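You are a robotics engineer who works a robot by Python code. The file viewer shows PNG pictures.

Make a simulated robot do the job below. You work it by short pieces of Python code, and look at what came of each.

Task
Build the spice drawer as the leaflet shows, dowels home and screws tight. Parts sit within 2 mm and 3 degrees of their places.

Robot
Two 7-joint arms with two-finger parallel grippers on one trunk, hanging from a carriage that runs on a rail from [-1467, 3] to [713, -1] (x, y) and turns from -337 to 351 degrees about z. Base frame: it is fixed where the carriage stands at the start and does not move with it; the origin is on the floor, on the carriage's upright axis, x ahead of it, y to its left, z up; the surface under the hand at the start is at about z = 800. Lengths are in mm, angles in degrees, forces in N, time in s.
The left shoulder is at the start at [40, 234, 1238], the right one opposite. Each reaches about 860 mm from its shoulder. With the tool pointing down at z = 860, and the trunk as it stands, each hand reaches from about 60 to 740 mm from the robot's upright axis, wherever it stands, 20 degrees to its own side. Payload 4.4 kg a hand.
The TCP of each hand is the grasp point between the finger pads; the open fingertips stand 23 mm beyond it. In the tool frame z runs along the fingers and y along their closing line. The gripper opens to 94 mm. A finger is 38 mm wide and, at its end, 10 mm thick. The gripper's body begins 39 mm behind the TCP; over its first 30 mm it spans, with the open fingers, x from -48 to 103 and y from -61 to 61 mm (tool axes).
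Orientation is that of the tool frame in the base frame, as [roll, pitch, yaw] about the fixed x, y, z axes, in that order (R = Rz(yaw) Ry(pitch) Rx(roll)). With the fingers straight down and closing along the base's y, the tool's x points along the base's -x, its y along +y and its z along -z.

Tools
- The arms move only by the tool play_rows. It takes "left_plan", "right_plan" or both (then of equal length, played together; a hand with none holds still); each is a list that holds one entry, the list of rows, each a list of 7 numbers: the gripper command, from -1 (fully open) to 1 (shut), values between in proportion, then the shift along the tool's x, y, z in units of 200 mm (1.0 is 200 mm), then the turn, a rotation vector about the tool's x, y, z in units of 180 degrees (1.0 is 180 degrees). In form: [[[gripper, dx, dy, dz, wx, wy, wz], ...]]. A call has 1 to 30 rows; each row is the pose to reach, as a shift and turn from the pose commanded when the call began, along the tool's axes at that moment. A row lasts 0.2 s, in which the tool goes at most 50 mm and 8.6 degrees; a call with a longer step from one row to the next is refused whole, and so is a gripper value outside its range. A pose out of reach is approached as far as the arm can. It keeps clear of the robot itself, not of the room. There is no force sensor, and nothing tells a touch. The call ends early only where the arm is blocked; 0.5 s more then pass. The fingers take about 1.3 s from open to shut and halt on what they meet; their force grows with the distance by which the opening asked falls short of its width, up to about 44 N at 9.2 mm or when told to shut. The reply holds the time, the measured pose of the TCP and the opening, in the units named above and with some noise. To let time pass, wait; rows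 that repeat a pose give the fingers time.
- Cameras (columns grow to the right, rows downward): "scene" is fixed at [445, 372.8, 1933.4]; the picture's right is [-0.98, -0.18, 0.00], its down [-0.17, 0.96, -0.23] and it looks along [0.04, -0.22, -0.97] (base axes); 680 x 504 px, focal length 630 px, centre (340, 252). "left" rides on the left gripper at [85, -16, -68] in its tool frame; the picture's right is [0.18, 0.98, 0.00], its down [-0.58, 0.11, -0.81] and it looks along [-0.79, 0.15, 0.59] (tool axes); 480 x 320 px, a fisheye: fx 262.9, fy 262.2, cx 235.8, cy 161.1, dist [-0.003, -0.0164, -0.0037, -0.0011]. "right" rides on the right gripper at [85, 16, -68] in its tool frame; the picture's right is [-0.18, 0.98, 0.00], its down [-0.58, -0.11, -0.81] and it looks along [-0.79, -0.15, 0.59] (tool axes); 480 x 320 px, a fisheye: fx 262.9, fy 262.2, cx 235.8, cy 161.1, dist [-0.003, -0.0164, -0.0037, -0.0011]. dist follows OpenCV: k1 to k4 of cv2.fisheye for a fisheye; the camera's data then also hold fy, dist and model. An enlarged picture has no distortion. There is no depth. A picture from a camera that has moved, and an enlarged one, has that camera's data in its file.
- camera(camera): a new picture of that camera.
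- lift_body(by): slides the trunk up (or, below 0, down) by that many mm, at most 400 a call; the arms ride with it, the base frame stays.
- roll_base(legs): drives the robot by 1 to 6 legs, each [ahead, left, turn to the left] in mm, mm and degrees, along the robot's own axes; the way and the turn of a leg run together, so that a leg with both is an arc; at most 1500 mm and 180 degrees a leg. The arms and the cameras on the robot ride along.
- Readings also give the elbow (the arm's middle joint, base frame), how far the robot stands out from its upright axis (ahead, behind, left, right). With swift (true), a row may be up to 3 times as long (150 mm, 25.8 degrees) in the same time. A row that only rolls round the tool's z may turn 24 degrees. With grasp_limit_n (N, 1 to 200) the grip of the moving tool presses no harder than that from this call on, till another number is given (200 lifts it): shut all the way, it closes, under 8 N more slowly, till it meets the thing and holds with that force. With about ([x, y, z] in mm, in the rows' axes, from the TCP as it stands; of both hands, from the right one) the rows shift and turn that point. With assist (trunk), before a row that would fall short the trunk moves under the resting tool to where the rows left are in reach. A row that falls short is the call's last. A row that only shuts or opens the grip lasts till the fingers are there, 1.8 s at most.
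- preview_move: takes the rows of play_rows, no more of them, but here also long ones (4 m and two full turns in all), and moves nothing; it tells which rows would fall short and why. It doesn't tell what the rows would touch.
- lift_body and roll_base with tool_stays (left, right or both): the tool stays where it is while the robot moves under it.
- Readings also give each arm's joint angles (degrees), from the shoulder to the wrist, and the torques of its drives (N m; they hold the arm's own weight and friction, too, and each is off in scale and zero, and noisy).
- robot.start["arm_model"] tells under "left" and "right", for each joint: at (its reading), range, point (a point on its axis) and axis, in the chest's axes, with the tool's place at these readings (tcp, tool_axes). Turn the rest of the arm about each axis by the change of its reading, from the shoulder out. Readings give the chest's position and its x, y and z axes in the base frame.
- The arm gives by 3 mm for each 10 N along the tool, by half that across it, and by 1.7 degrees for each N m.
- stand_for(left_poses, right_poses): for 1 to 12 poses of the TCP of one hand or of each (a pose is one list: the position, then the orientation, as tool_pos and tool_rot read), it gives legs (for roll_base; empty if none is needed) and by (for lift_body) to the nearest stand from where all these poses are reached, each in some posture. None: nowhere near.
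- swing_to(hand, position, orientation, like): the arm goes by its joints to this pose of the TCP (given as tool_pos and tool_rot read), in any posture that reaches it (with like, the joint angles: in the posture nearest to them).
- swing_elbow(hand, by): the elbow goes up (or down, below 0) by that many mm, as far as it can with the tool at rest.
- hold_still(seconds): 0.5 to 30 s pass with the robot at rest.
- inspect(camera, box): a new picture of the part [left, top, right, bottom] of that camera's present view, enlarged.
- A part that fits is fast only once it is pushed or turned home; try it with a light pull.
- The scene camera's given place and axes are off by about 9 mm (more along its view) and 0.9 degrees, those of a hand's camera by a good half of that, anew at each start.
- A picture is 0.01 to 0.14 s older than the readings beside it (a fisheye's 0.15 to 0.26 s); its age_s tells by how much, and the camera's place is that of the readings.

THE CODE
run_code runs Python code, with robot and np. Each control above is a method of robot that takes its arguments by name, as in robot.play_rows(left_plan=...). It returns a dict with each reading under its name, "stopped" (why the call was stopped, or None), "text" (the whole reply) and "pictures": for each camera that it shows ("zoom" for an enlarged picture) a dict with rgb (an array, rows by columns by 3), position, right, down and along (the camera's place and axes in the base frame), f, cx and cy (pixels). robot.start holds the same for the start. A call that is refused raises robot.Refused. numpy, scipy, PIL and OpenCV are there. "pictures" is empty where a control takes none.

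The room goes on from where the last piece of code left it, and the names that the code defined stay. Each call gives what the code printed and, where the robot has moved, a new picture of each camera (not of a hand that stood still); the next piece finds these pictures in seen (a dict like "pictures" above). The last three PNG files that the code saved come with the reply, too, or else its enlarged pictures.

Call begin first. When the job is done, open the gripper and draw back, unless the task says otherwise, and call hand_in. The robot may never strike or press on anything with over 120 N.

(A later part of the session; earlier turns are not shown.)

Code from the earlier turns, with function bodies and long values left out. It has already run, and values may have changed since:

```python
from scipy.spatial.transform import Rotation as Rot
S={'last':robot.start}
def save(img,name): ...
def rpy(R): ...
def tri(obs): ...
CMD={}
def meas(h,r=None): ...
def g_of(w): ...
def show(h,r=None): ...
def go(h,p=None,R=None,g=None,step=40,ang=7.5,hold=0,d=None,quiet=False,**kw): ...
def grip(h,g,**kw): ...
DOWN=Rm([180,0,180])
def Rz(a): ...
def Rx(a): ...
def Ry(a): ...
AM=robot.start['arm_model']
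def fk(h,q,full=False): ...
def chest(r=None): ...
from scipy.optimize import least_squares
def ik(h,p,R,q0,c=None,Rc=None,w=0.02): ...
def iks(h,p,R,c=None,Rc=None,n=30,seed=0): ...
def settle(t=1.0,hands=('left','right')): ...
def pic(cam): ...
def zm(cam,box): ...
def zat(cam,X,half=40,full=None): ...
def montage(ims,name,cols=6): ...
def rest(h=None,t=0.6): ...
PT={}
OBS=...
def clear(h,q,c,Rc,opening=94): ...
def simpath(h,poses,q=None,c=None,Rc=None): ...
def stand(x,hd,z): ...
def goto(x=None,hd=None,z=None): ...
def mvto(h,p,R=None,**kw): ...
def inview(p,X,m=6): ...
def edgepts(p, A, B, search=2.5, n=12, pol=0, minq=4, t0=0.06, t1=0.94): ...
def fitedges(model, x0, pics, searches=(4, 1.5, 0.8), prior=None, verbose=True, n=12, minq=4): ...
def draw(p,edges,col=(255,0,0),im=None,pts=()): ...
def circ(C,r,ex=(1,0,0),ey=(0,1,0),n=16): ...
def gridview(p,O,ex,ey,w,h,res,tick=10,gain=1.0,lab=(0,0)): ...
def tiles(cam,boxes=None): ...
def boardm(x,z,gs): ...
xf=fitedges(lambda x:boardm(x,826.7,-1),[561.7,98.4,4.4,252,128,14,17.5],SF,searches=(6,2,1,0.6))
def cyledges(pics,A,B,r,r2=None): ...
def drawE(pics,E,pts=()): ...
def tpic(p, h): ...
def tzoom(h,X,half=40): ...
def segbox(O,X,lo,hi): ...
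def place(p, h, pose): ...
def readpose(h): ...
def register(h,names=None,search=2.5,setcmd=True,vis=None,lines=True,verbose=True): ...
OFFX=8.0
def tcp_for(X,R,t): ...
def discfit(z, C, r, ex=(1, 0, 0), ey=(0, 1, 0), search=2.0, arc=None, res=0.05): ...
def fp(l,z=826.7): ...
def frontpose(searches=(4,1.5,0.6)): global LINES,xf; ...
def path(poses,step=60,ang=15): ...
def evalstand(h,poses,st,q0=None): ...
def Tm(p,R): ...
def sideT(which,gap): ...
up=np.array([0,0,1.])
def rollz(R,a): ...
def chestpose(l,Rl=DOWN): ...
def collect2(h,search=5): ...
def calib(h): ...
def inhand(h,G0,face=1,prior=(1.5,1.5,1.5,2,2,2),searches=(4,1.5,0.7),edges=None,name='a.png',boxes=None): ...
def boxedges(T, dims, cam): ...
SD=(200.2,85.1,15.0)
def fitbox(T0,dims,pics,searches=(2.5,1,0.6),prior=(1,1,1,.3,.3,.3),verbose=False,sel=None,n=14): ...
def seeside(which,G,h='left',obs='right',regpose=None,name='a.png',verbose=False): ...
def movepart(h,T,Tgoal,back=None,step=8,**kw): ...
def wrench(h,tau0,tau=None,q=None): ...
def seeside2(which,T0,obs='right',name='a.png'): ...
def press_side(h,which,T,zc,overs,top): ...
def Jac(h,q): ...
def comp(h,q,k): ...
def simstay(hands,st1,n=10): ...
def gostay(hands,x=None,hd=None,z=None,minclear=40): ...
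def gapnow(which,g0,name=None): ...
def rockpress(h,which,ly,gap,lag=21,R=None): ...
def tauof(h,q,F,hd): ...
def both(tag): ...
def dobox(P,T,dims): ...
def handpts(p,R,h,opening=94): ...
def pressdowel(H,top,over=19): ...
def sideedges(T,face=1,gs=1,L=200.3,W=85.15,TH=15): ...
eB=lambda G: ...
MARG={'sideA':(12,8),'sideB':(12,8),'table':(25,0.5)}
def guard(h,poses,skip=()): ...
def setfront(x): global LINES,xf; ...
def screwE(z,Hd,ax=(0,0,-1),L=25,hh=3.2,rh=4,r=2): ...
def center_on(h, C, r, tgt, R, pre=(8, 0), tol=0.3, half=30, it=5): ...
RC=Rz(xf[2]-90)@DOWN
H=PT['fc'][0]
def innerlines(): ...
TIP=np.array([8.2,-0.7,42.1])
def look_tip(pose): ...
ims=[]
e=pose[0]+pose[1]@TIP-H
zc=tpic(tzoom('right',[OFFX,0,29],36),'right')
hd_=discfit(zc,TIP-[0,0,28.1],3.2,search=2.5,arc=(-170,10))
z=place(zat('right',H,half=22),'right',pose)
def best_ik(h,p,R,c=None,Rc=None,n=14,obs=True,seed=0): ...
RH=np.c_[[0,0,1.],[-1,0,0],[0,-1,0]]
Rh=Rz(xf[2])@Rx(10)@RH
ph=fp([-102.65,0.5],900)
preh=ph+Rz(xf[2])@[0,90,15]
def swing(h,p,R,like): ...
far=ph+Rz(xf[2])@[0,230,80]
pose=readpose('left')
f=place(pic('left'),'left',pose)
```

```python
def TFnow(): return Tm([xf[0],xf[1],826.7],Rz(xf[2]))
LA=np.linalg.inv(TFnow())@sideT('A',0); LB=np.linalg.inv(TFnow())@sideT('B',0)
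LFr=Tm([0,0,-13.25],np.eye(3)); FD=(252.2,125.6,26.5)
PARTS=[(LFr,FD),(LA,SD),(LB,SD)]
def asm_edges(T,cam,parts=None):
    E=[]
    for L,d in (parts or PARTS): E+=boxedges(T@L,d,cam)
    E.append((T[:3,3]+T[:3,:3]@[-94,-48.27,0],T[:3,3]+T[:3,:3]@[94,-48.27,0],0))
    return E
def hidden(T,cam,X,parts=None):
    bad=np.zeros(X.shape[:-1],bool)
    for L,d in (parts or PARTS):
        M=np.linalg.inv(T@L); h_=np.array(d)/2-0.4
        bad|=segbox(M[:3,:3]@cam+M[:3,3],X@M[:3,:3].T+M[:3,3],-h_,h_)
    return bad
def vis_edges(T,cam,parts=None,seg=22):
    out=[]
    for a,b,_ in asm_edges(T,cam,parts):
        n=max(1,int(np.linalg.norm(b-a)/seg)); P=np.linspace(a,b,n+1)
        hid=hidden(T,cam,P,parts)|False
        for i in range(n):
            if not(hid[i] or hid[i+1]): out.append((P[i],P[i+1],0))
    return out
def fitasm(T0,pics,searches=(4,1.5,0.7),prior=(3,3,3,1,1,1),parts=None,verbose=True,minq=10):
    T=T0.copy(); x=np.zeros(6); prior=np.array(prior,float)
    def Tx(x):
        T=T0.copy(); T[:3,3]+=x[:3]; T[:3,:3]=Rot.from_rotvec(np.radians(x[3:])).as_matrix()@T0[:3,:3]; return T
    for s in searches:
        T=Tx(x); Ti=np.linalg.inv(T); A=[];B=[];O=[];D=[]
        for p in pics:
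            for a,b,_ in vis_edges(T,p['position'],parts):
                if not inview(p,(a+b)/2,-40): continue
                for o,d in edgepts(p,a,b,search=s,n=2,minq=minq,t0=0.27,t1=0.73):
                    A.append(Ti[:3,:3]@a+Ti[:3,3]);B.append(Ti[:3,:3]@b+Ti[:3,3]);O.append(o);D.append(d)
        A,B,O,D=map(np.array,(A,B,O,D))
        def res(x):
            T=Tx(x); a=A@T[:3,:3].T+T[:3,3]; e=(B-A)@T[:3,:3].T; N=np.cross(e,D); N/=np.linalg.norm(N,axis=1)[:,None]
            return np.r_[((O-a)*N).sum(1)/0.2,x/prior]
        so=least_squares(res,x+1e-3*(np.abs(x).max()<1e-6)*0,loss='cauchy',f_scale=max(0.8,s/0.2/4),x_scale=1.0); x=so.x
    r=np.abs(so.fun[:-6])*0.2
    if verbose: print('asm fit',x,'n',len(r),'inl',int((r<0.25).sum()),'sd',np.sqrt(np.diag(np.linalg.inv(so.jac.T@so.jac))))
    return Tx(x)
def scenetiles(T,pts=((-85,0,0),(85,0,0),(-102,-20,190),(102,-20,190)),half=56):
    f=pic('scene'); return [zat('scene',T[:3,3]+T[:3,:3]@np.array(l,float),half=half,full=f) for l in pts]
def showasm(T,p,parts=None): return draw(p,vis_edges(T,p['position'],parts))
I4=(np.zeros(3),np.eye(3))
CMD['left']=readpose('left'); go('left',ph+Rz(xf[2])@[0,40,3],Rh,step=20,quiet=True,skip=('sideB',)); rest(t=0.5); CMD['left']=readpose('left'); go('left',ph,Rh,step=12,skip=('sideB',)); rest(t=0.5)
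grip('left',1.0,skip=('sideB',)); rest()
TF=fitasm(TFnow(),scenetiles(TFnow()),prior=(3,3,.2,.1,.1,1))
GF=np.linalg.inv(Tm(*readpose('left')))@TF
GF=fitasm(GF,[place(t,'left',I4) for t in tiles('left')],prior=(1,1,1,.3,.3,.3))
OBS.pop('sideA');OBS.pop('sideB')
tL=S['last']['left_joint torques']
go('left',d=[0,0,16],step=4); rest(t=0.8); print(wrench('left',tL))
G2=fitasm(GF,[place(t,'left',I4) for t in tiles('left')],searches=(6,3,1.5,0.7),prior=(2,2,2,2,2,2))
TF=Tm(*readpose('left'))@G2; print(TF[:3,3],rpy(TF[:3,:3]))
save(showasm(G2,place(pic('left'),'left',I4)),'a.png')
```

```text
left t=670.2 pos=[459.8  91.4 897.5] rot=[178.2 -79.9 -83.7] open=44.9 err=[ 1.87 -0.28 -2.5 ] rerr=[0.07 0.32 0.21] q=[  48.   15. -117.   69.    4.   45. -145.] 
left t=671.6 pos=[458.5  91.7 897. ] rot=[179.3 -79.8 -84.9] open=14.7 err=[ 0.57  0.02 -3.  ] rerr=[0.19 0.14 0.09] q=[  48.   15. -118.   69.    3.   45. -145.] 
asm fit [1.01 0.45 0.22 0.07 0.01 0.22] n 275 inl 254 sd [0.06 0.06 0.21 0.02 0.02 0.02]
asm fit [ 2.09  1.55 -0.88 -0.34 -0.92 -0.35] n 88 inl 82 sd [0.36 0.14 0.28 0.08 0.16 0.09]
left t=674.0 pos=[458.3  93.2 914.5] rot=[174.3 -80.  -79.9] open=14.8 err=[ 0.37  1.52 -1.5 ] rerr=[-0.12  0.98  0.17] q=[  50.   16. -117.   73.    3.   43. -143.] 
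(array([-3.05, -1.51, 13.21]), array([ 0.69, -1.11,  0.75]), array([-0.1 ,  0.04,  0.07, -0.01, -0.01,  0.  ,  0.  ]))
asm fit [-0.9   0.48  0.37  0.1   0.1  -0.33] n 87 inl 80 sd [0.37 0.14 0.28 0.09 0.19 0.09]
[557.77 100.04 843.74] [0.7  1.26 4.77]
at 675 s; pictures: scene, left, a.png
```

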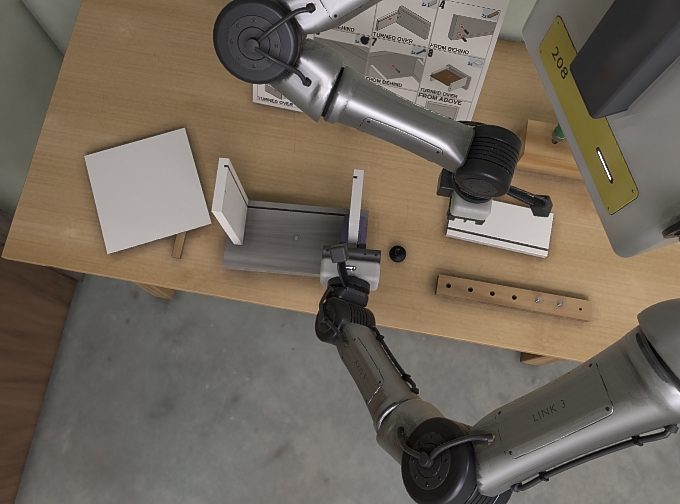

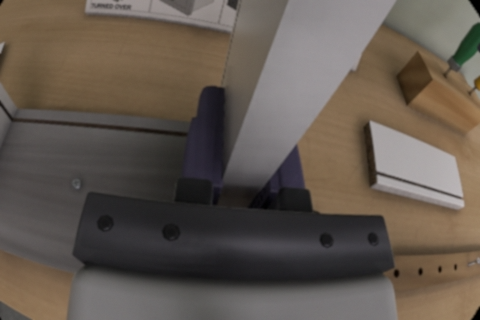

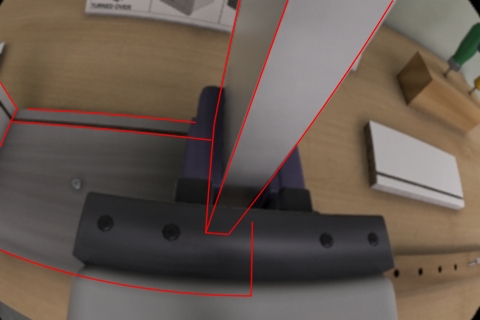

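```python
GF=G2
def asm_now(verbose=True,scene=True):
    global GF
    GF=fitasm(GF,[place(t,'left',I4) for t in tiles('left')],prior=(1,1,1,.5,.5,.5),verbose=False)
    T=Tm(*readpose('left'))@GF
    if scene: T=fitasm(T,scenetiles(T),prior=(1,1,.5,.3,.3,.3),verbose=False)
    if verbose: print('asm',T[:3,3],rpy(T[:3,:3]))
    return T
TF=asm_now()
movepart('left',TF,Tm([560,99,848],Rz(4.3)),step=10); TF=asm_now()
movepart('left',TF,Tm([545,-58,848],Rz(2)),step=20); TF=asm_now()
movepart('left',TF,Tm([545,-58,829],Rz(2)),step=6); TF=asm_now()
# unload the roll that carried the weight while setting down
p,R=CMD['left']; go('left',p+[0,0,-5],Rot.from_rotvec(np.radians([0,0.9,0])).as_matrix()@R,step=2); rest(); print(wrench('left',tL)); TF=asm_now()
```

```text
asm [558.99 100.56 843.88] [-0.24  0.94  4.83]
asm [561.3   98.87 848.83] [-0.05 -0.47  4.32]
asm [544.08 -57.27 850.27] [ 0.16 -0.02  1.95]
asm [546.81 -58.1  828.7 ] [ 0.06 -0.03  1.97]
left t=682.3 pos=[444.2 -61.9 898.8] rot=[-179.1  -80.4  -89.3] open=15.0 err=[1.5  0.76 6.55] rerr=[-0.53 -0.62  0.06] q=[  42.    0. -118.   65.    3.   34. -145.] 
(array([  5.4 , -14.12, -26.07]), array([-1.52, -0.86, -0.16]), array([ 0.5 , -0.25, -0.35,  0.01,  0.05,  0.  , -0.02]))
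asm [547.44 -59.   827.57] [0.1  0.   1.81]
at 683 s; pictures: scene, left, 2571_zoom.png, 2572_zoom.png, 2573_zoom.png
```

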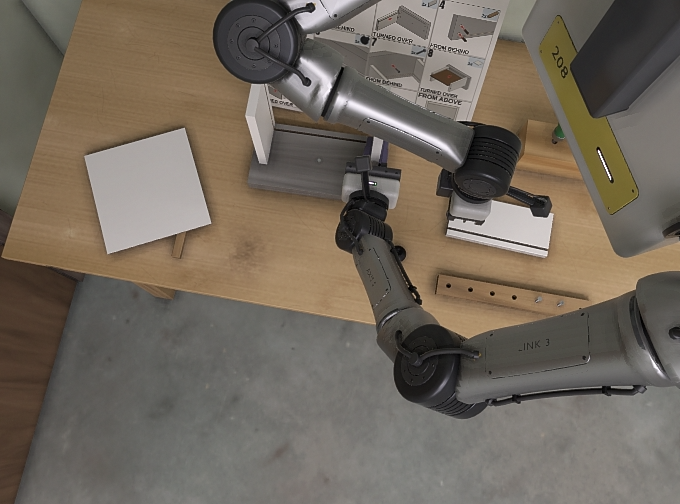

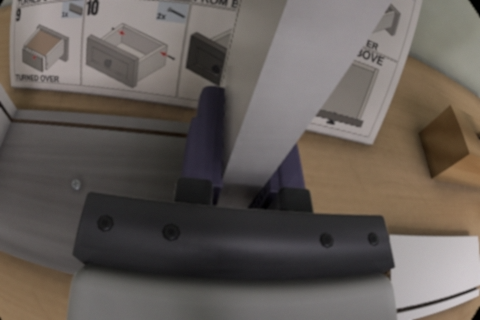

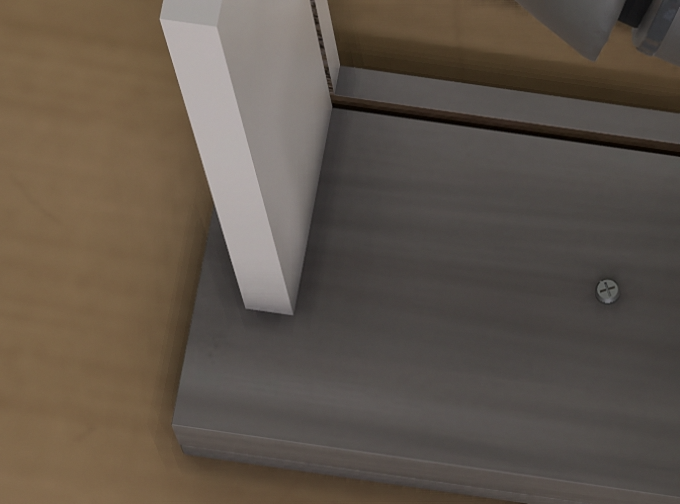

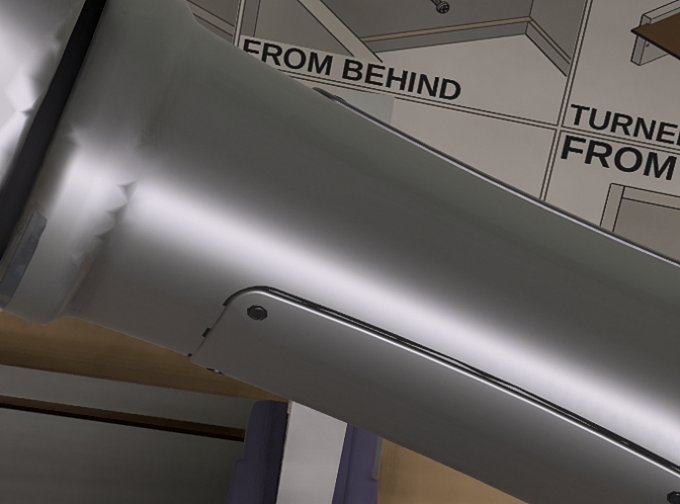

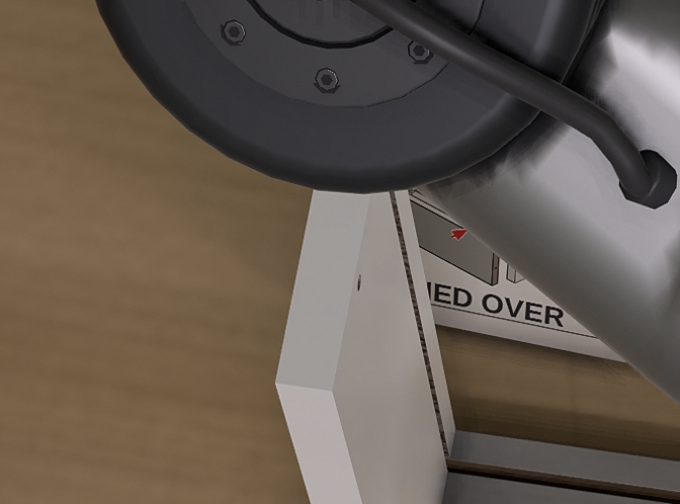

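```python
go('left',d=[0.5,0.5,4],step=2,quiet=True); grip('left',g_of(45),quiet=True)
go('left',d=Rz(2)@[0,60,12],step=15,quiet=True); mvto('left',[440,330,985],step=35)
def setasm(T):
    global TF
    TF=T
    for k,L in(('sideA',LA),('sideB',LB)): OBS[k]=(lambda L:(lambda P:dobox(P,TF@L,SD)))(L)
rest(); T0=Tm([547.4,-59,826.7],Rz(1.8)); setasm(fitasm(T0,scenetiles(T0),prior=(3,3,.1,.05,.05,1)))
KN=np.array([372.2,87.5,826.2]); RK=Rz(0)@DOWN
grip('right',g_of(30),quiet=True)
mvto('right',[340,100,950],RK,quiet=True); mvto('right',tcp_for(KN,RK,[0,0,13+25]),RK,quiet=True); rest()
t,z,C=center_on('right',KN,7.0,[0,-0.3,13],RK,tol=0.8,half=40)
grip('right',1.0,grasp_limit_n=25); go('right',d=[0,0,25],step=8); rest()
save(draw(z,circ(C,7)),'a.png')
```

```text
left t=688.8 pos=[438.5 330.5 984. ] rot=[175.1 -79.7 -83.6] open=44.7 err=[-1.5  0.5 -1. ] rerr=[0.1  0.05 0.  ] q=[  63.   38. -120.   74.   -3.   68. -138.] 
asm fit [ 0.68 -0.78  0.46  0.07 -0.01 -0.06] n 272 inl 238 sd [0.04 0.09 0.22 0.03 0.02 0.02]
in tool [-0.24  2.45 37.78]
in tool [ 1.35 -1.67 19.71]
in tool [-0.8   0.03 13.28]
right t=697.1 pos=[371.1  88.3 838.5] rot=[-179.7   -0.1 -179.7] open=13.6 err=[-1.25 -0.1  -0.7 ] rerr=[-0.3  0.1  0.3] q=[  54.   10. -128.   98. -139.   60.  -38.] 
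right t=698.3 pos=[371.2  87.7 863.7] rot=[-179.7   -0.1 -179.8] open=13.6 err=[-1.15 -0.7  -0.5 ] rerr=[-0.3  0.1  0.2] q=[  56.   11. -128.  102. -138.   63.  -37.]
at 699 s; pictures: scene, right, left, a.png
```

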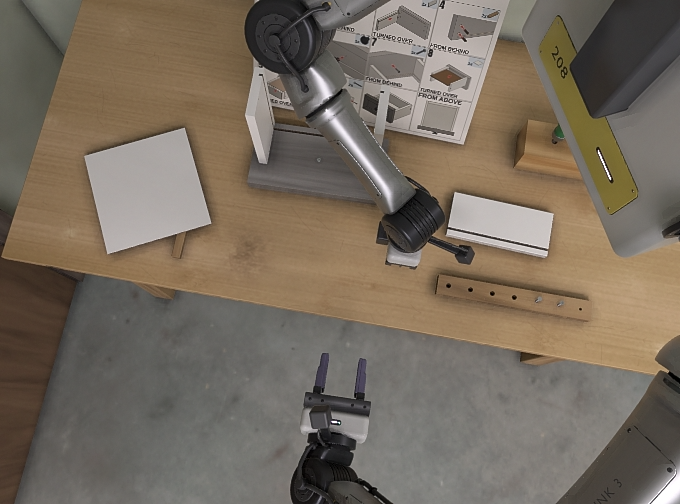

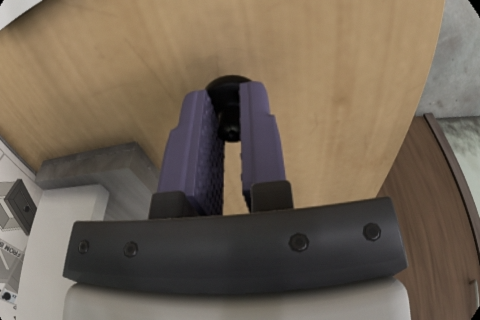

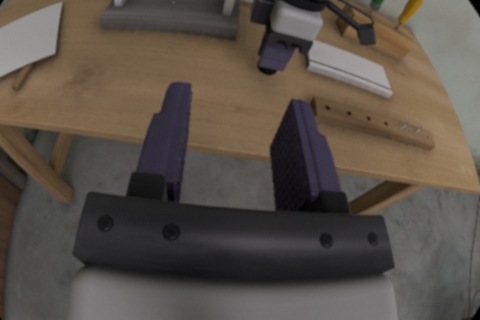

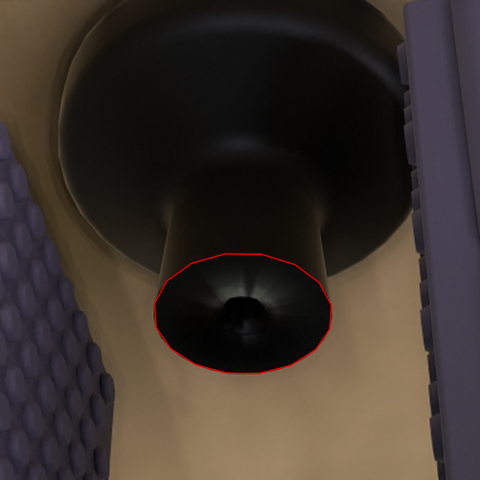

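```python
mvto('right',[500,118,866],RK,step=25,quiet=True); rest(); CMD['right']=readpose('right')
go('right',[500,118,839.0],RK,step=5); rest(); print(readpose('right')[0])
grip('right',g_of(32),grasp_limit_n=200,quiet=True); go('right',d=[0,0,35],step=10,quiet=True); rest()
P=readpose('right'); z=place(tzoom('right',[0,0,52],36),'right',P); KN=discfit(z,[500.5,118,826.2],7.0,search=3); print(KN)
save(draw(z,circ(KN,7)+circ([KN[0],KN[1],806],16)),'a.png')
mvto('right',[470,140,1010],RK,quiet=True); mvto('right',[400,150,1100],RK)
# stands for fetching the green driver
DG=np.array([122.5,-166.5,983.]); OBSD=OBS.pop('drivers')
res=[]
for x in (-300,-200,-100,0,100,200,300):
    for hd in (10,30,50,70,90):
        for z in (1450,1550):
            c,Rc=stand(x,hd,z)
            for yaw in (-90,-30,-150):
                q,e=ik('right',DG+[0,0,-15],Rz(yaw)@DOWN,[75,30,-120,110,-115,65,0],c,Rc)
                if e>1: continue
                w=clear('right',q,c,Rc); rg=np.array(AM['right']['range']); m=np.minimum(q-rg[:,0],rg[:,1]-q).min()
                res.append((round(min(m,(min(v[0] for v in w.values())-20)/3)),(x,hd,z),yaw,np.round(q),np.round(c+Rc@fk('right',q,True)[2][3]),{k:round(v[0]) for k,v in w.items() if v[0]<150}))
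res.sort(key=lambda t:-t[0])
for r_ in res[:12]: print(r_)
OBS['drivers']=OBSD
```

```text
right t=703.0 pos=[499.5 118.9 838.6] rot=[ 179.8    0.2 -179.8] open=13.6 err=[-0.5  0.9 -0.4] rerr=[ 0.2 -0.2  0.2] q=[  60.   13. -126.   85. -124.   51.  -58.] 
[500.08 118.74 839.84]
[500.  118.7 826.2]
right t=708.4 pos=[ 399.6  151.4 1099. ] rot=[-179.5   -0.3 -179.9] open=32.4 err=[-0.4  1.4 -1. ] rerr=[-0.5  0.3  0.1] q=[  82.    9. -112.  123. -110.   75.  -35.] 
(4, (-300, 50, 1550), -150, array([  32.,   71., -112.,  106., -160.,   33.,  100.]), array([ 214., -291., 1418.]), {'wall': 47, 'leaflet': 104})
(2, (-200, 30, 1550), -30, array([  57.,   49., -140.,  110., -161.,   44.,  -13.]), array([ 264., -313., 1386.]), {'wall': 25, 'leaflet': 104})
(1, (-300, 30, 1550), -30, array([  64.,   50., -139.,  100., -142.,   33.,  -32.]), array([ 178., -314., 1416.]), {'wall': 24, 'leaflet': 104})
(1, (-300, 50, 1550), -90, array([  41.,   70., -123.,  106., -163.,   32.,   47.]), array([ 224., -274., 1422.]), {'wall': 64, 'leaflet': 104})
(1, (-300, 50, 1550), -30, array([  41.,   70., -123.,  106., -163.,   32.,  -13.]), array([ 224., -274., 1422.]), {'wall': 64, 'leaflet': 104})
(1, (-300, 70, 1550), -150, array([ -60.,   59.,  -18.,  105., -163.,   32.,   86.]), array([ 178., -301., 1423.]), {'wall': 37, 'leaflet': 104})
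(1, (200, 70, 1450), -90, array([  14.,  -11., -146.,  108., -163.,  102.,  132.]), array([ 371.,   42., 1090.]), {'leaflet': 104, 'sideB': 59})
(1, (200, 70, 1450), -30, array([  14.,  -11., -146.,  108., -163.,  102.,   72.]), array([ 371.,   42., 1090.]), {'leaflet': 104, 'sideB': 59})
(1, (200, 90, 1450), -90, array([  11.,  -13., -137.,  102., -163.,  102.,  142.]), array([ 331.,   83., 1091.]), {'leaflet': 104, 'sideB': 111})
(1, (200, 90, 1450), -30, array([  11.,  -13., -137.,  102., -163.,  102.,   82.]), array([ 331.,   83., 1091.]), {'leaflet': 104, 'sideB': 111})
(1, (200, 90, 1550), -90, array([  10.,  -13., -142.,   84., -163.,   84.,  142.]), array([ 329.,   79., 1192.]), {'leaflet': 104})
(1, (200, 90, 1550), -30, array([  10.,  -13., -142.,   84., -163.,   84.,   82.]), array([ 329.,   79., 1192.]), {'leaflet': 104})
at 708 s; pictures: scene, right, a.png
```

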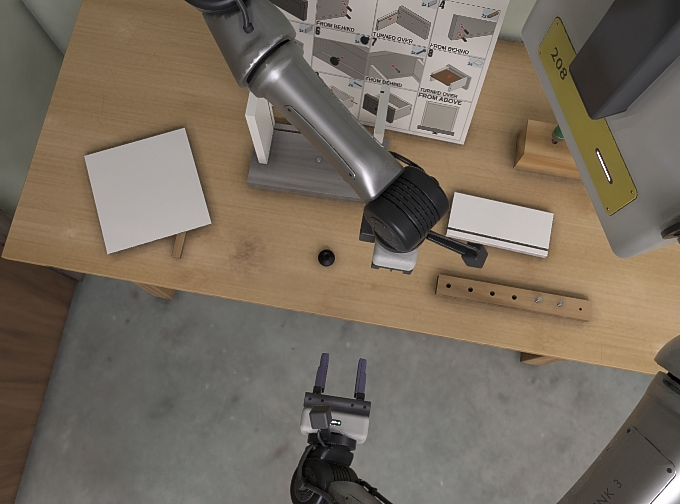

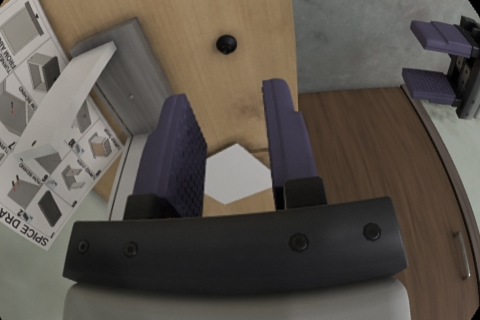

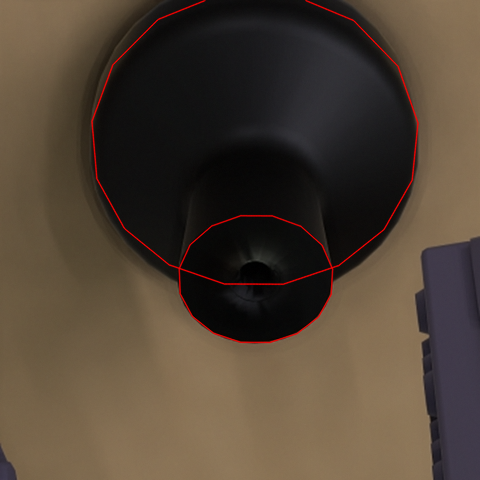

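```python
OBSD=OBS.pop('drivers'); res=[]
for x in (-620,-560,-500,-440,-380):
    for hd in (0,15,30,45):
        for z in (1330,1420,1520):
            a=evalstand('right',[(DG+[0,60,90],Rz(-60)@DOWN),(DG+[0,0,-15],Rz(-60)@DOWN),(DG+[0,0,70],Rz(-60)@DOWN)],(x,hd,z),q0=[80,20,-110,70,-100,65,-20])
            if a:
                c,Rc=stand(x,hd,z); res.append((a[0],(x,hd,z),a[1:5],np.round(c+Rc@fk('right',a[4],True)[2][3])))
res.sort(key=lambda t:-t[0])
for r_ in res[:8]: print(r_)
OBS['drivers']=OBSD
```

```text
(np.float64(15.2), (-620, 45, 1520), (32, 61, array([  71.,   66., -115.,   67.,  -80.,   48.,  -76.]), array([  66.,   69., -115.,   64.,  -74.,   44.,  -85.])), array([ -86., -279., 1443.]))
(np.float64(8.3), (-560, 15, 1520), (8, 36, array([  71.,   27., -107.,   51.,  -88.,   60.,  -78.]), array([  69.,   31., -107.,   50.,  -87.,   57.,  -84.])), array([-117., -299., 1391.]))
(np.float64(7.2), (-560, 45, 1520), (26, 29, array([  74.,   71., -119.,   83.,  -90.,   45.,  -62.]), array([  71.,   74., -121.,   80.,  -86.,   40.,  -69.])), array([ -34., -306., 1463.]))
(np.float64(6.4), (-620, 15, 1330), (38, 26, array([  87.,   28., -103.,   51.,  -83.,   77.,  -83.]), array([  85.,   34., -104.,   53.,  -83.,   75.,  -87.])), array([-159., -312., 1294.]))
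(np.float64(4.5), (-560, 0, 1330), (34, 18, array([  87.,   11., -102.,   50.,  -84.,   78.,  -82.]), array([  85.,   18., -103.,   52.,  -85.,   76.,  -85.])), array([-156., -323., 1291.]))
(np.float64(3.8), (-620, 30, 1420), (38, 15, array([  81.,   51., -108.,   65.,  -84.,   65.,  -76.]), array([  79.,   56., -109.,   65.,  -83.,   62.,  -81.])), array([-124., -326., 1365.]))
(np.float64(3.6), (-560, 30, 1520), (34, 14, array([  73.,   50., -112.,   71.,  -89.,   53.,  -67.]), array([  70.,   55., -113.,   69.,  -87.,   49.,  -74.])), array([ -73., -326., 1427.]))
(np.float64(2.9), (-620, 45, 1420), (30, 12, array([  84.,   74., -115.,   79.,  -86.,   60.,  -71.]), array([  82.,   79., -116.,   77.,  -83.,   56.,  -78.])), array([-102., -328., 1393.]))
at 708 s; pictures: none, as the robot has not moved
```

```python
mvto('left',[420,400,1080],quiet=True)
goto(x=-250,z=1500)
mvto('right',CMD['right'][0]+[30,40,-30],Rz(-90)@DOWN,quiet=True); mvto('right',None,Rz(-190)@DOWN,quiet=True); mvto('right',None,Rz(-190)@Ry(-20)@DOWN); rest()
fa=pic('right'); za=zm('right',[90,20,390,220]); save(za['rgb'][::-1,::-1],'a.png')
print(S['last']['left_elbow'],S['last']['stands out'])
```

```text
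stand [-254.4, 0.7, 26.9] [-253.9, 1.0, 1500.0]
right t=723.0 pos=[  23.5  191.2 1148.7] rot=[179.9  20.  -10. ] open=32.4 err=[ 1.4  2.1 -0.9] rerr=[-0.09  0.02  0.03] q=[  49.   16.  -79.  108. -111.   89.  123.] 
[-222.3, 580.1, 1418.1] [553.0, 94.0, 582.0, 373.0]
at 724 s; pictures: scene, right, left, a.png
```

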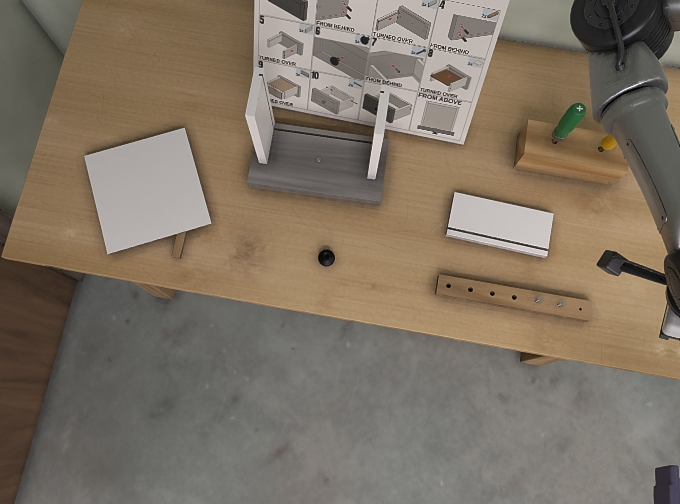

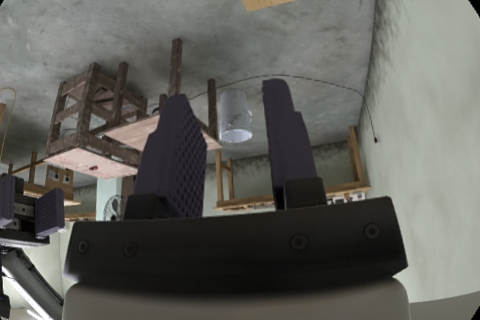

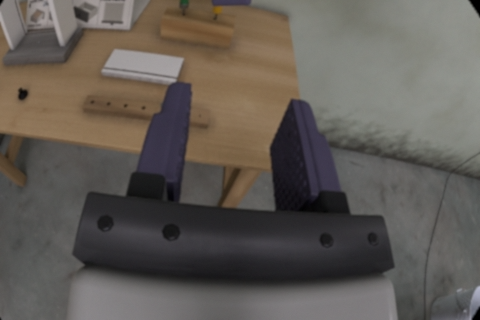

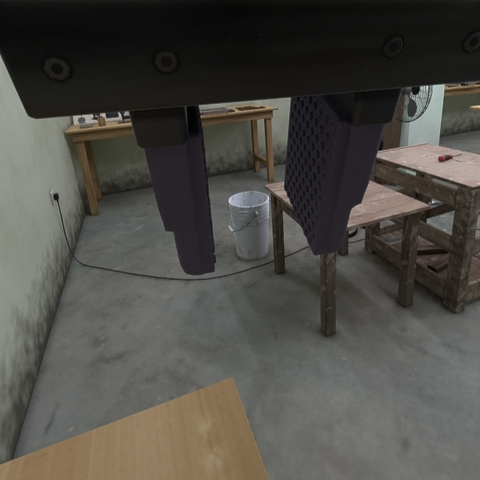

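```python
mvto('right',None,Rz(-190)@DOWN,quiet=True); mvto('right',None,Rz(-120)@DOWN,quiet=True); mvto('right',[130,160,1150],Rz(-60)@DOWN); print(S['last']['right_elbow'])
def elbow(h,by):
    r=robot.swing_elbow(hand=h,by=by); S['last']=r; settle(0.5,(h,)); print('elbow',r['stopped'],S['last'][h+'_elbow'],S['last'][h+'_joint angles'])
elbow('right',120)
goto(hd=42); goto(x=-600,z=1520)
print(S['last']['right_tool_pos'],S['last']['right_elbow'])
RDV=Rz(-60)@DOWN
print(simpath('right',path([meas('right'),(np.array([50,0,1100.]),RDV),(DG+[0,0,80],RDV)])))
```

```text
right t=729.2 pos=[ 129.6  159.1 1150.7] rot=[-180.    -0.1  120.2] open=32.4 err=[-0.4 -0.9  0.7] rerr=[0.09 0.05 0.2 ] q=[  76.   22. -105.  108. -110.   76.   -3.] 
[246.4, -132.9, 1402.5]
elbow None [242.4, -59.6, 1525.4] [96.1, 10.9, -131.3, 107.8, -97.2, 50.0, 4.4]
stand [-256.2, -0.3, 42.5] [-252.5, -0.7, 1506.2]
stand [-599.4, 2.2, 42.3] [-600.1, 1.9, 1517.5]
[-271.8, 254.2, 1164.3] [-103.7, 70.2, 1534.6]
(array([  83.43,   64.87, -139.23,   69.88,  -67.48,   38.12,  -82.43]), np.float64(0.16783883650846398), np.float64(1.0), np.float64(7.806197726410176), {'wall': array([ 66.13, 163.46]), 'leaflet': array([154.34, 113.51]), 'cab': array([999.56, 980.71]), 'table': array([366.99, 239.98]), 'sideA': array([502.7 , 455.63]), 'sideB': array([318.17, 257.1 ]), 'drivers': array([151.99,  24.98])})
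at 739 s; pictures: scene, right, left
```

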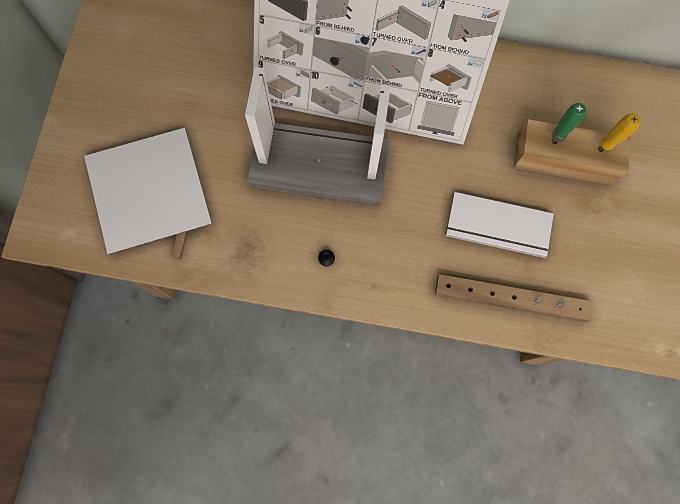

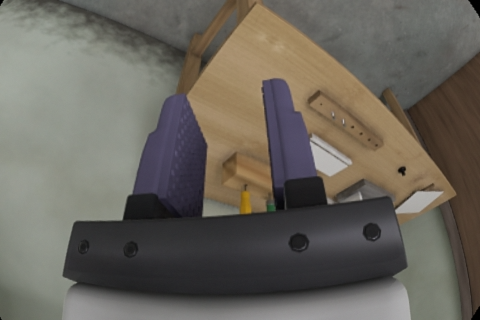

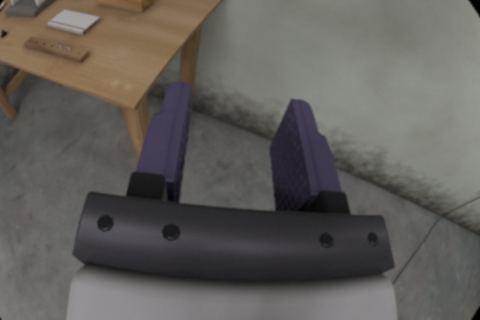

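```python
mvto('right',[-50,120,1100],Rz(-60)@DOWN,g=-1,quiet=True); print(S['last']['right_elbow'])
mvto('right',[70,-30,960],Rz(-80)@Ry(-15)@DOWN); rest(); print(S['last']['right_elbow'])
P=readpose('right'); f=place(pic('right'),'right',P)
zg=place(zat('right',[121,-167,925],half=85,full=f),'right',P); zy=place(zat('right',[32,-167,925],half=85,full=f),'right',P); zc=place(zat('right',[121,-167,885],half=35,full=f),'right',P)
montage([zg['rgb'][::-1,::-1],zy['rgb'][::-1,::-1],zc['rgb'][::-1,::-1]],'a.png')
```

```text
[-41.5, -135.9, 1466.5]
right t=742.4 pos=[ 71.7 -31.8 959.6] rot=[179.8  14.9  99.8] open=93.6 err=[ 1.7 -1.8 -0.4] rerr=[ 0.13 -0.17 -0.15] q=[  63.   43. -122.   58.  -94.   49.  -31.] 
[-68.1, -145.1, 1373.1]
at 743 s; pictures: scene, right, a.png
```

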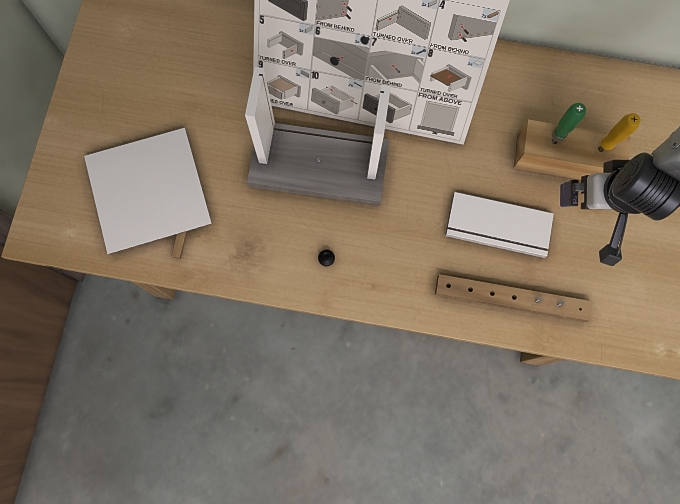

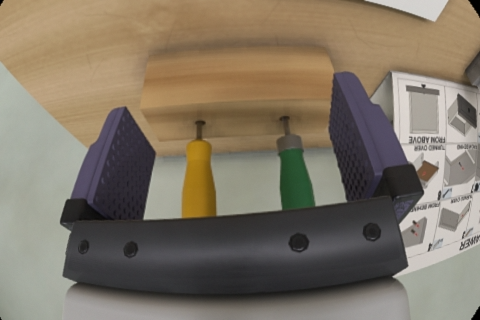

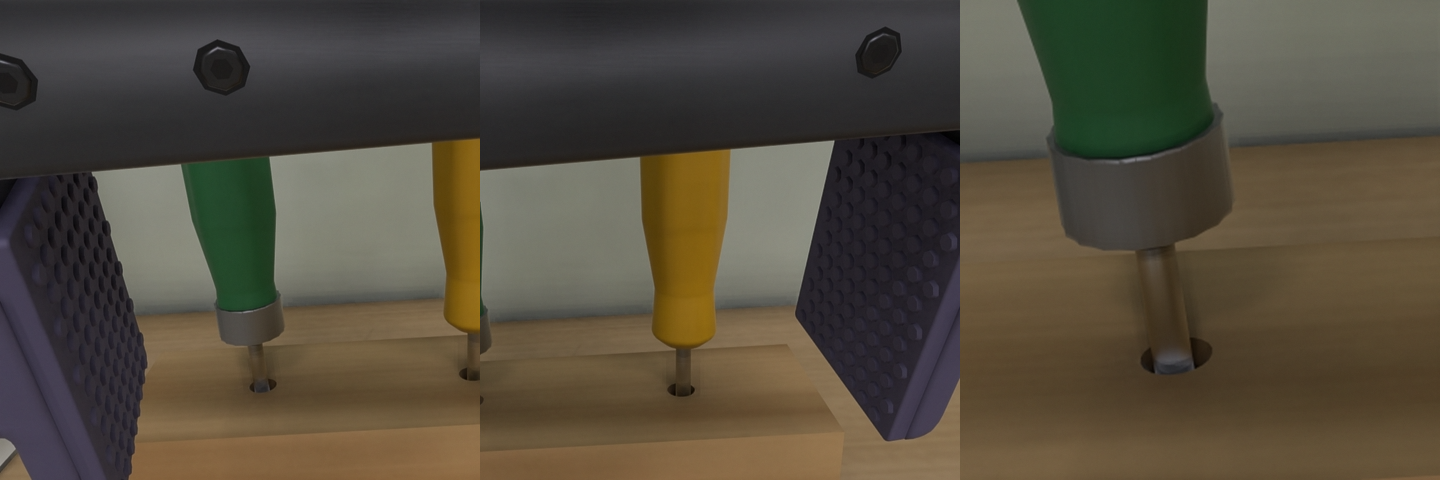

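```python
sd=zm('scene',[510,90,650,195])
ug,vg=480-261,480-386
Hg,e=tri([(zg,ug,vg),(sd,218,246)]); print('hole',Hg,e)
mvto('right',[100,-60,1060],RDV,quiet=True); print(S['last']['right_elbow'])
mvto('right',DG+[0,0,55],RDV,skip=('drivers',)); rest(); print(S['last']['right_elbow'])
P=readpose('right'); f=place(pic('right'),'right',P); zt=place(zat('right',DG-[0,0,40],half=60,full=f),'right',P)
save(draw(zt,[],pts=[DG,Hg]),'a.png')
```

```text
hole [ 126.4  -157.42  869.84] [array([-2.1,  1.9]), array([-2.8,  1.4])]
[-56.0, -239.7, 1441.5]
right t=745.4 pos=[ 122.  -166.1 1036.6] rot=[179.7   0.  119.8] open=93.6 err=[-0.5  0.4 -1.4] rerr=[ 0.15 -0.26 -0.2 ] q=[  65.   66. -114.   66.  -78.   43.  -81.] 
[-74.5, -283.8, 1432.8]
at 746 s; pictures: scene, right, a.png
```

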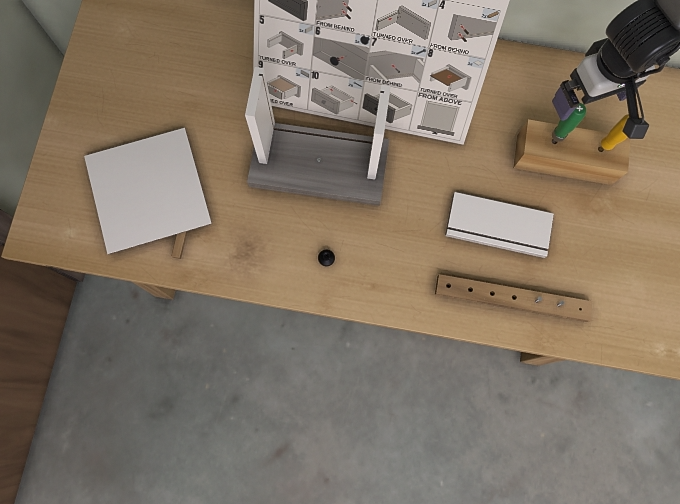

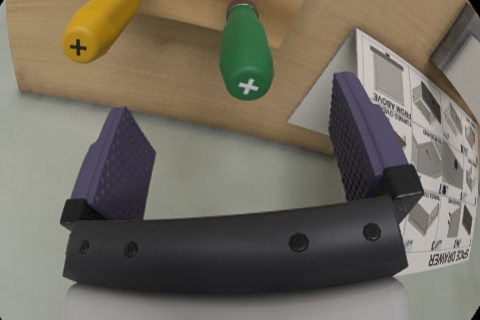

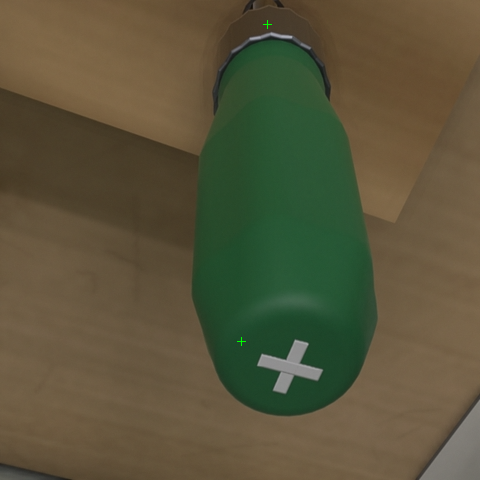

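```python
sd=zm('scene',[510,90,650,195])
DG,e=tri([(zt,290,367),(sd,338,89)]); print('top',DG,e)
pics=[zg,zt,sd]
def dmodel(x):
    top=np.array([x[0],x[1],DG[2]]); ax=np.array([x[2],x[3],-100.]); ax/=np.linalg.norm(ax)
    return cyledges(pics,top+ax*20,top+ax*52,x[4])+cyledges([zg],top+ax*103,top+ax*113,2.5)
x=fitedges(dmodel,[DG[0],DG[1],0,0,14],pics,searches=(4,2,1),prior=[1,1,5,5,3],n=6)
montage(drawE(pics,dmodel(x),pts=[DG]),'a.png')
v=np.array([x[0],x[1],930])-zg['position']; v[2]=0; v/=np.linalg.norm(v)
save(gridview(zg,[x[0]+x[2]*.7,x[1]+x[3]*.7,910],np.cross(v,up),(0,0,-1),50,110,0.2,10,gain=1.5,lab=(0,-910)),'b.png')
```

```text
top [ 127.99 -159.7   996.25] [array([-0.7,  1.6]), array([-0.3,  0.7])]
fit [ 126.72 -158.63   -0.49    4.12   15.08] n [0, 0, 6, 6, 6, 1, 5, 5] med [None, None, 0.22, 0.03, 0.12, 0.32, 0.62, 0.09]
at 746 s; pictures: b.png
```

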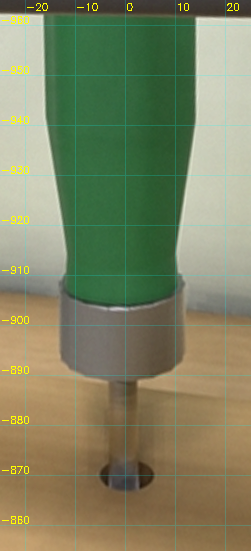

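```python
DG=np.array([127.5,-159.3,996.3]); views=[]
for yaw in (-95,-180):
    R=Rz(yaw)@DOWN
    mvto('right',tcp_for(DG,R,[-25,0,30]),R,skip=('drivers',),quiet=True); rest(); print(S['last']['right_elbow'])
    P=readpose('right'); f=place(pic('right'),'right',P); views.append(place(zat('right',DG-[0,0,45],half=75,full=f),'right',P))
def dmodel(x,pics):
    top=np.array([x[0],x[1],DG[2]]); ax=np.array([x[2],x[3],-100.]); ax/=np.linalg.norm(ax)
    return cyledges(pics,top+ax*18,top+ax*52,x[4])+cyledges(pics,top+ax*90,top+ax*101,x[5])+cyledges(pics,top+ax*116,top+ax*125,2.6)
x=fitedges(lambda x:dmodel(x,views),[DG[0],DG[1],0,2,15,12.5],views,searches=(3,1.5,0.8),prior=[3,3,5,5,1,1],n=6)
montage(drawE(views,dmodel(x,views),pts=[[x[0],x[1],DG[2]]]),'a.png')
```

```text
[-67.2, -255.6, 1425.3]
[-62.3, -239.8, 1417.2]
fit [ 128.19 -157.73   -2.49    0.26   15.34   12.49] n [6, 6, 6, 6, 5, 6, 6, 6, 3, 0, 0, 1] med [0.04, 0.14, 0.2, 0.02, 0.14, 0.04, 0.07, 0.16, 0.02, None, None, 0.01]
at 752 s; pictures: scene, right, a.png
```

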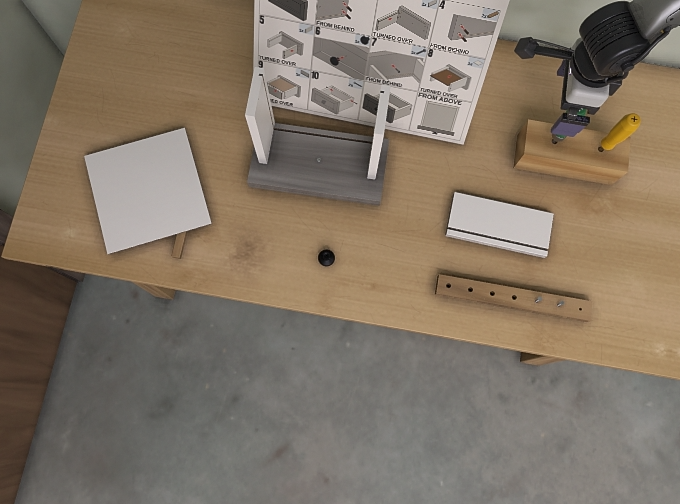

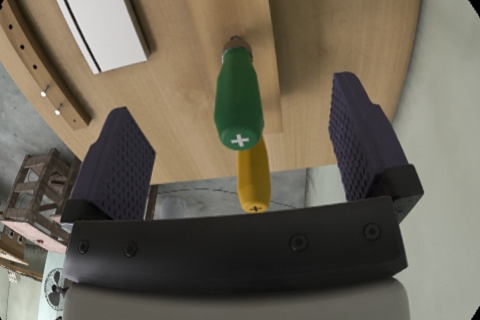

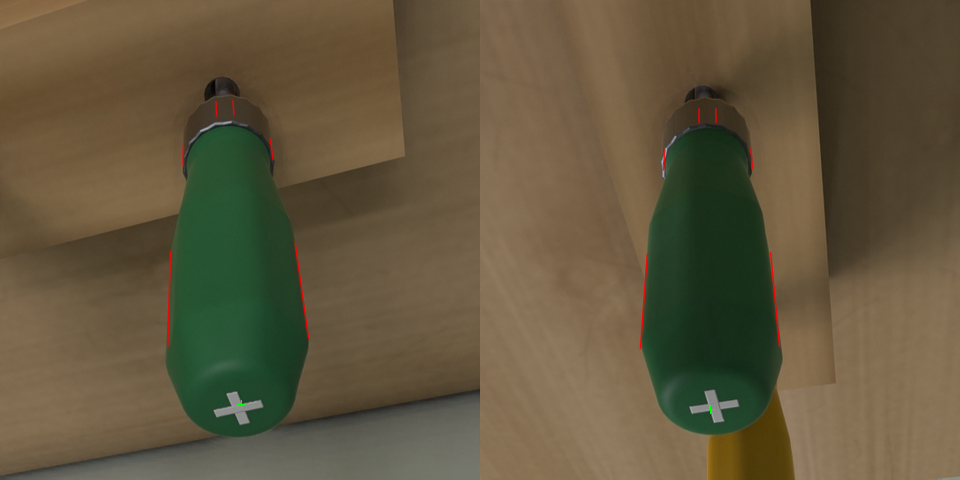

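```python
RDV=Rz(-90)@DOWN; sk=('drivers',)
mvto('right',[127.5,-158,1030],RDV,g=g_of(50),skip=sk,quiet=True); rest(); CMD['right']=readpose('right')
go('right',[127,-158,990],RDV,step=12,skip=sk,quiet=True); rest(); CMD['right']=readpose('right')
go('right',[126.7,-158,975],RDV,step=8,skip=sk); rest(); print(readpose('right')[0],S['last']['right_elbow'])
grip('right',1.0,skip=sk); rest(); PDG=readpose('right'); print(PDG[0])
go('right',d=[0,0,40],step=8,skip=sk,quiet=True); go('right',d=[0,0,55],step=15,skip=sk); rest(); print(S['last']['right_elbow'])
montage([zm('scene',[520,30,660,170])['rgb'],tzoom('right',[0,0,120],45)['rgb']],'a.png')
```

```text
right t=757.9 pos=[ 124.8 -158.3  973.8] rot=[-179.7    0.    90. ] open=50.8 err=[-1.9 -0.3 -1.2] rerr=[-0.   0.3 -0. ] q=[  56.   57. -112.   50.  -68.   40.  -61.] 
[ 125.29 -157.55  974.37] [-74.3, -239.5, 1378.8]
right t=759.4 pos=[ 124.9 -158.3  973.9] rot=[-179.8    0.    90. ] open=30.9 err=[-1.8 -0.3 -1.1] rerr=[-0.   0.2 -0. ] q=[  56.   57. -112.   50.  -68.   40.  -61.] 
[ 125.39 -157.55  974.47]
right t=762.7 pos=[ 124.9 -160.8 1068.1] rot=[-179.8    0.    90.1] open=30.9 err=[-1.8 -2.8 -1.9] rerr=[-0.   0.2  0.1] q=[  71.   68. -117.   70.  -79.   46.  -49.] 
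[-69.6, -290.2, 1456.4]
at 763 s; pictures: scene, right, a.png
```

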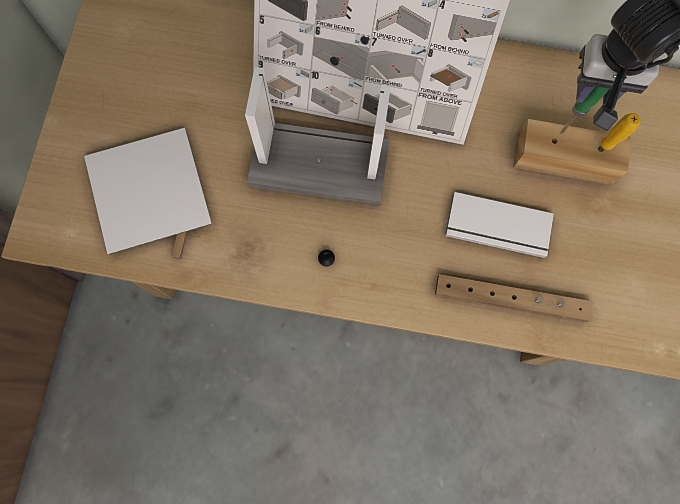

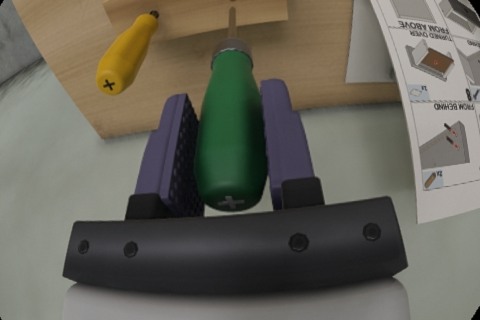

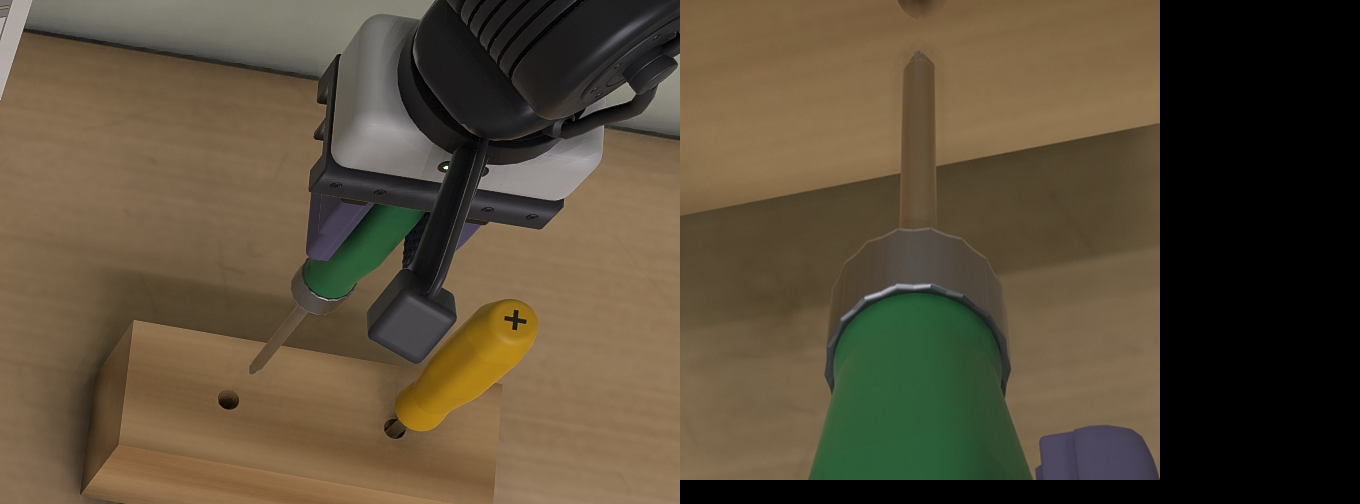

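```python
mvto('right',[110,-60,1100],RDV,skip=sk,quiet=True); mvto('right',[20,170,1190],RDV); print(S['last']['right_elbow'])
goto(hd=28)
print(S['last']['right_tool_pos'],S['last']['right_elbow'],S['last']['left_tool_pos'])
mvto('right',[-130,130,1270],Rz(-60)@DOWN)
goto(x=150); 
print(S['last']['right_tool_pos'],S['last']['right_elbow'],S['last']['left_tool_pos'],S['last']['left_tool_rot'])
gostay(['left','right'],z=1420)
```

```text
right t=766.8 pos=[  18.3  169.8 1189.8] rot=[179.6   0.2  89.9] open=30.9 err=[-1.7 -0.2 -0.2] rerr=[-0.2 -0.4 -0.1] q=[  89.   42. -116.   85.  -89.   63.   -5.] 
[-40.3, -114.8, 1498.0]
stand [-596.7, 0.0, 28.2] [-599.6, 0.9, 1517.9]
[41.7, 12.7, 1190.1] [-82.1, -252.0, 1498.3] [-341.2, 406.8, 1172.3]
right t=772.0 pos=[-129.4  132.9 1270.3] rot=[-179.8    0.1  120. ] open=30.9 err=[0.6 2.9 0.3] rerr=[-0.19  0.12 -0.  ] q=[  95.   30. -112.  108.  -91.   70.  -14.] 
stand [146.7, 1.3, 28.5] [146.2, -1.1, 1522.5]
[614.5, 134.5, 1269.7] [669.6, -166.7, 1544.6] [399.7, 405.8, 1171.7] [175.1, -79.8, -82.2]
{'left': (476, np.float64(0.0), 24, array([  87.,   57., -123.,   95.,   -5.,   71., -123.])), 'right': (155, np.float64(0.0), 34, array([ 104.,   31., -106.,  110.,  -81.,   78.,  -16.]))}
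stand [146.7, 1.3, 28.5] [147.3, -0.8, 1420.7] [401.2, 405.5, 1171.4] [614.7, 133.9, 1269.6] [660.0, -181.5, 1492.9] [131.0, 591.8, 1391.6]
at 781 s; pictures: scene, right, left
```

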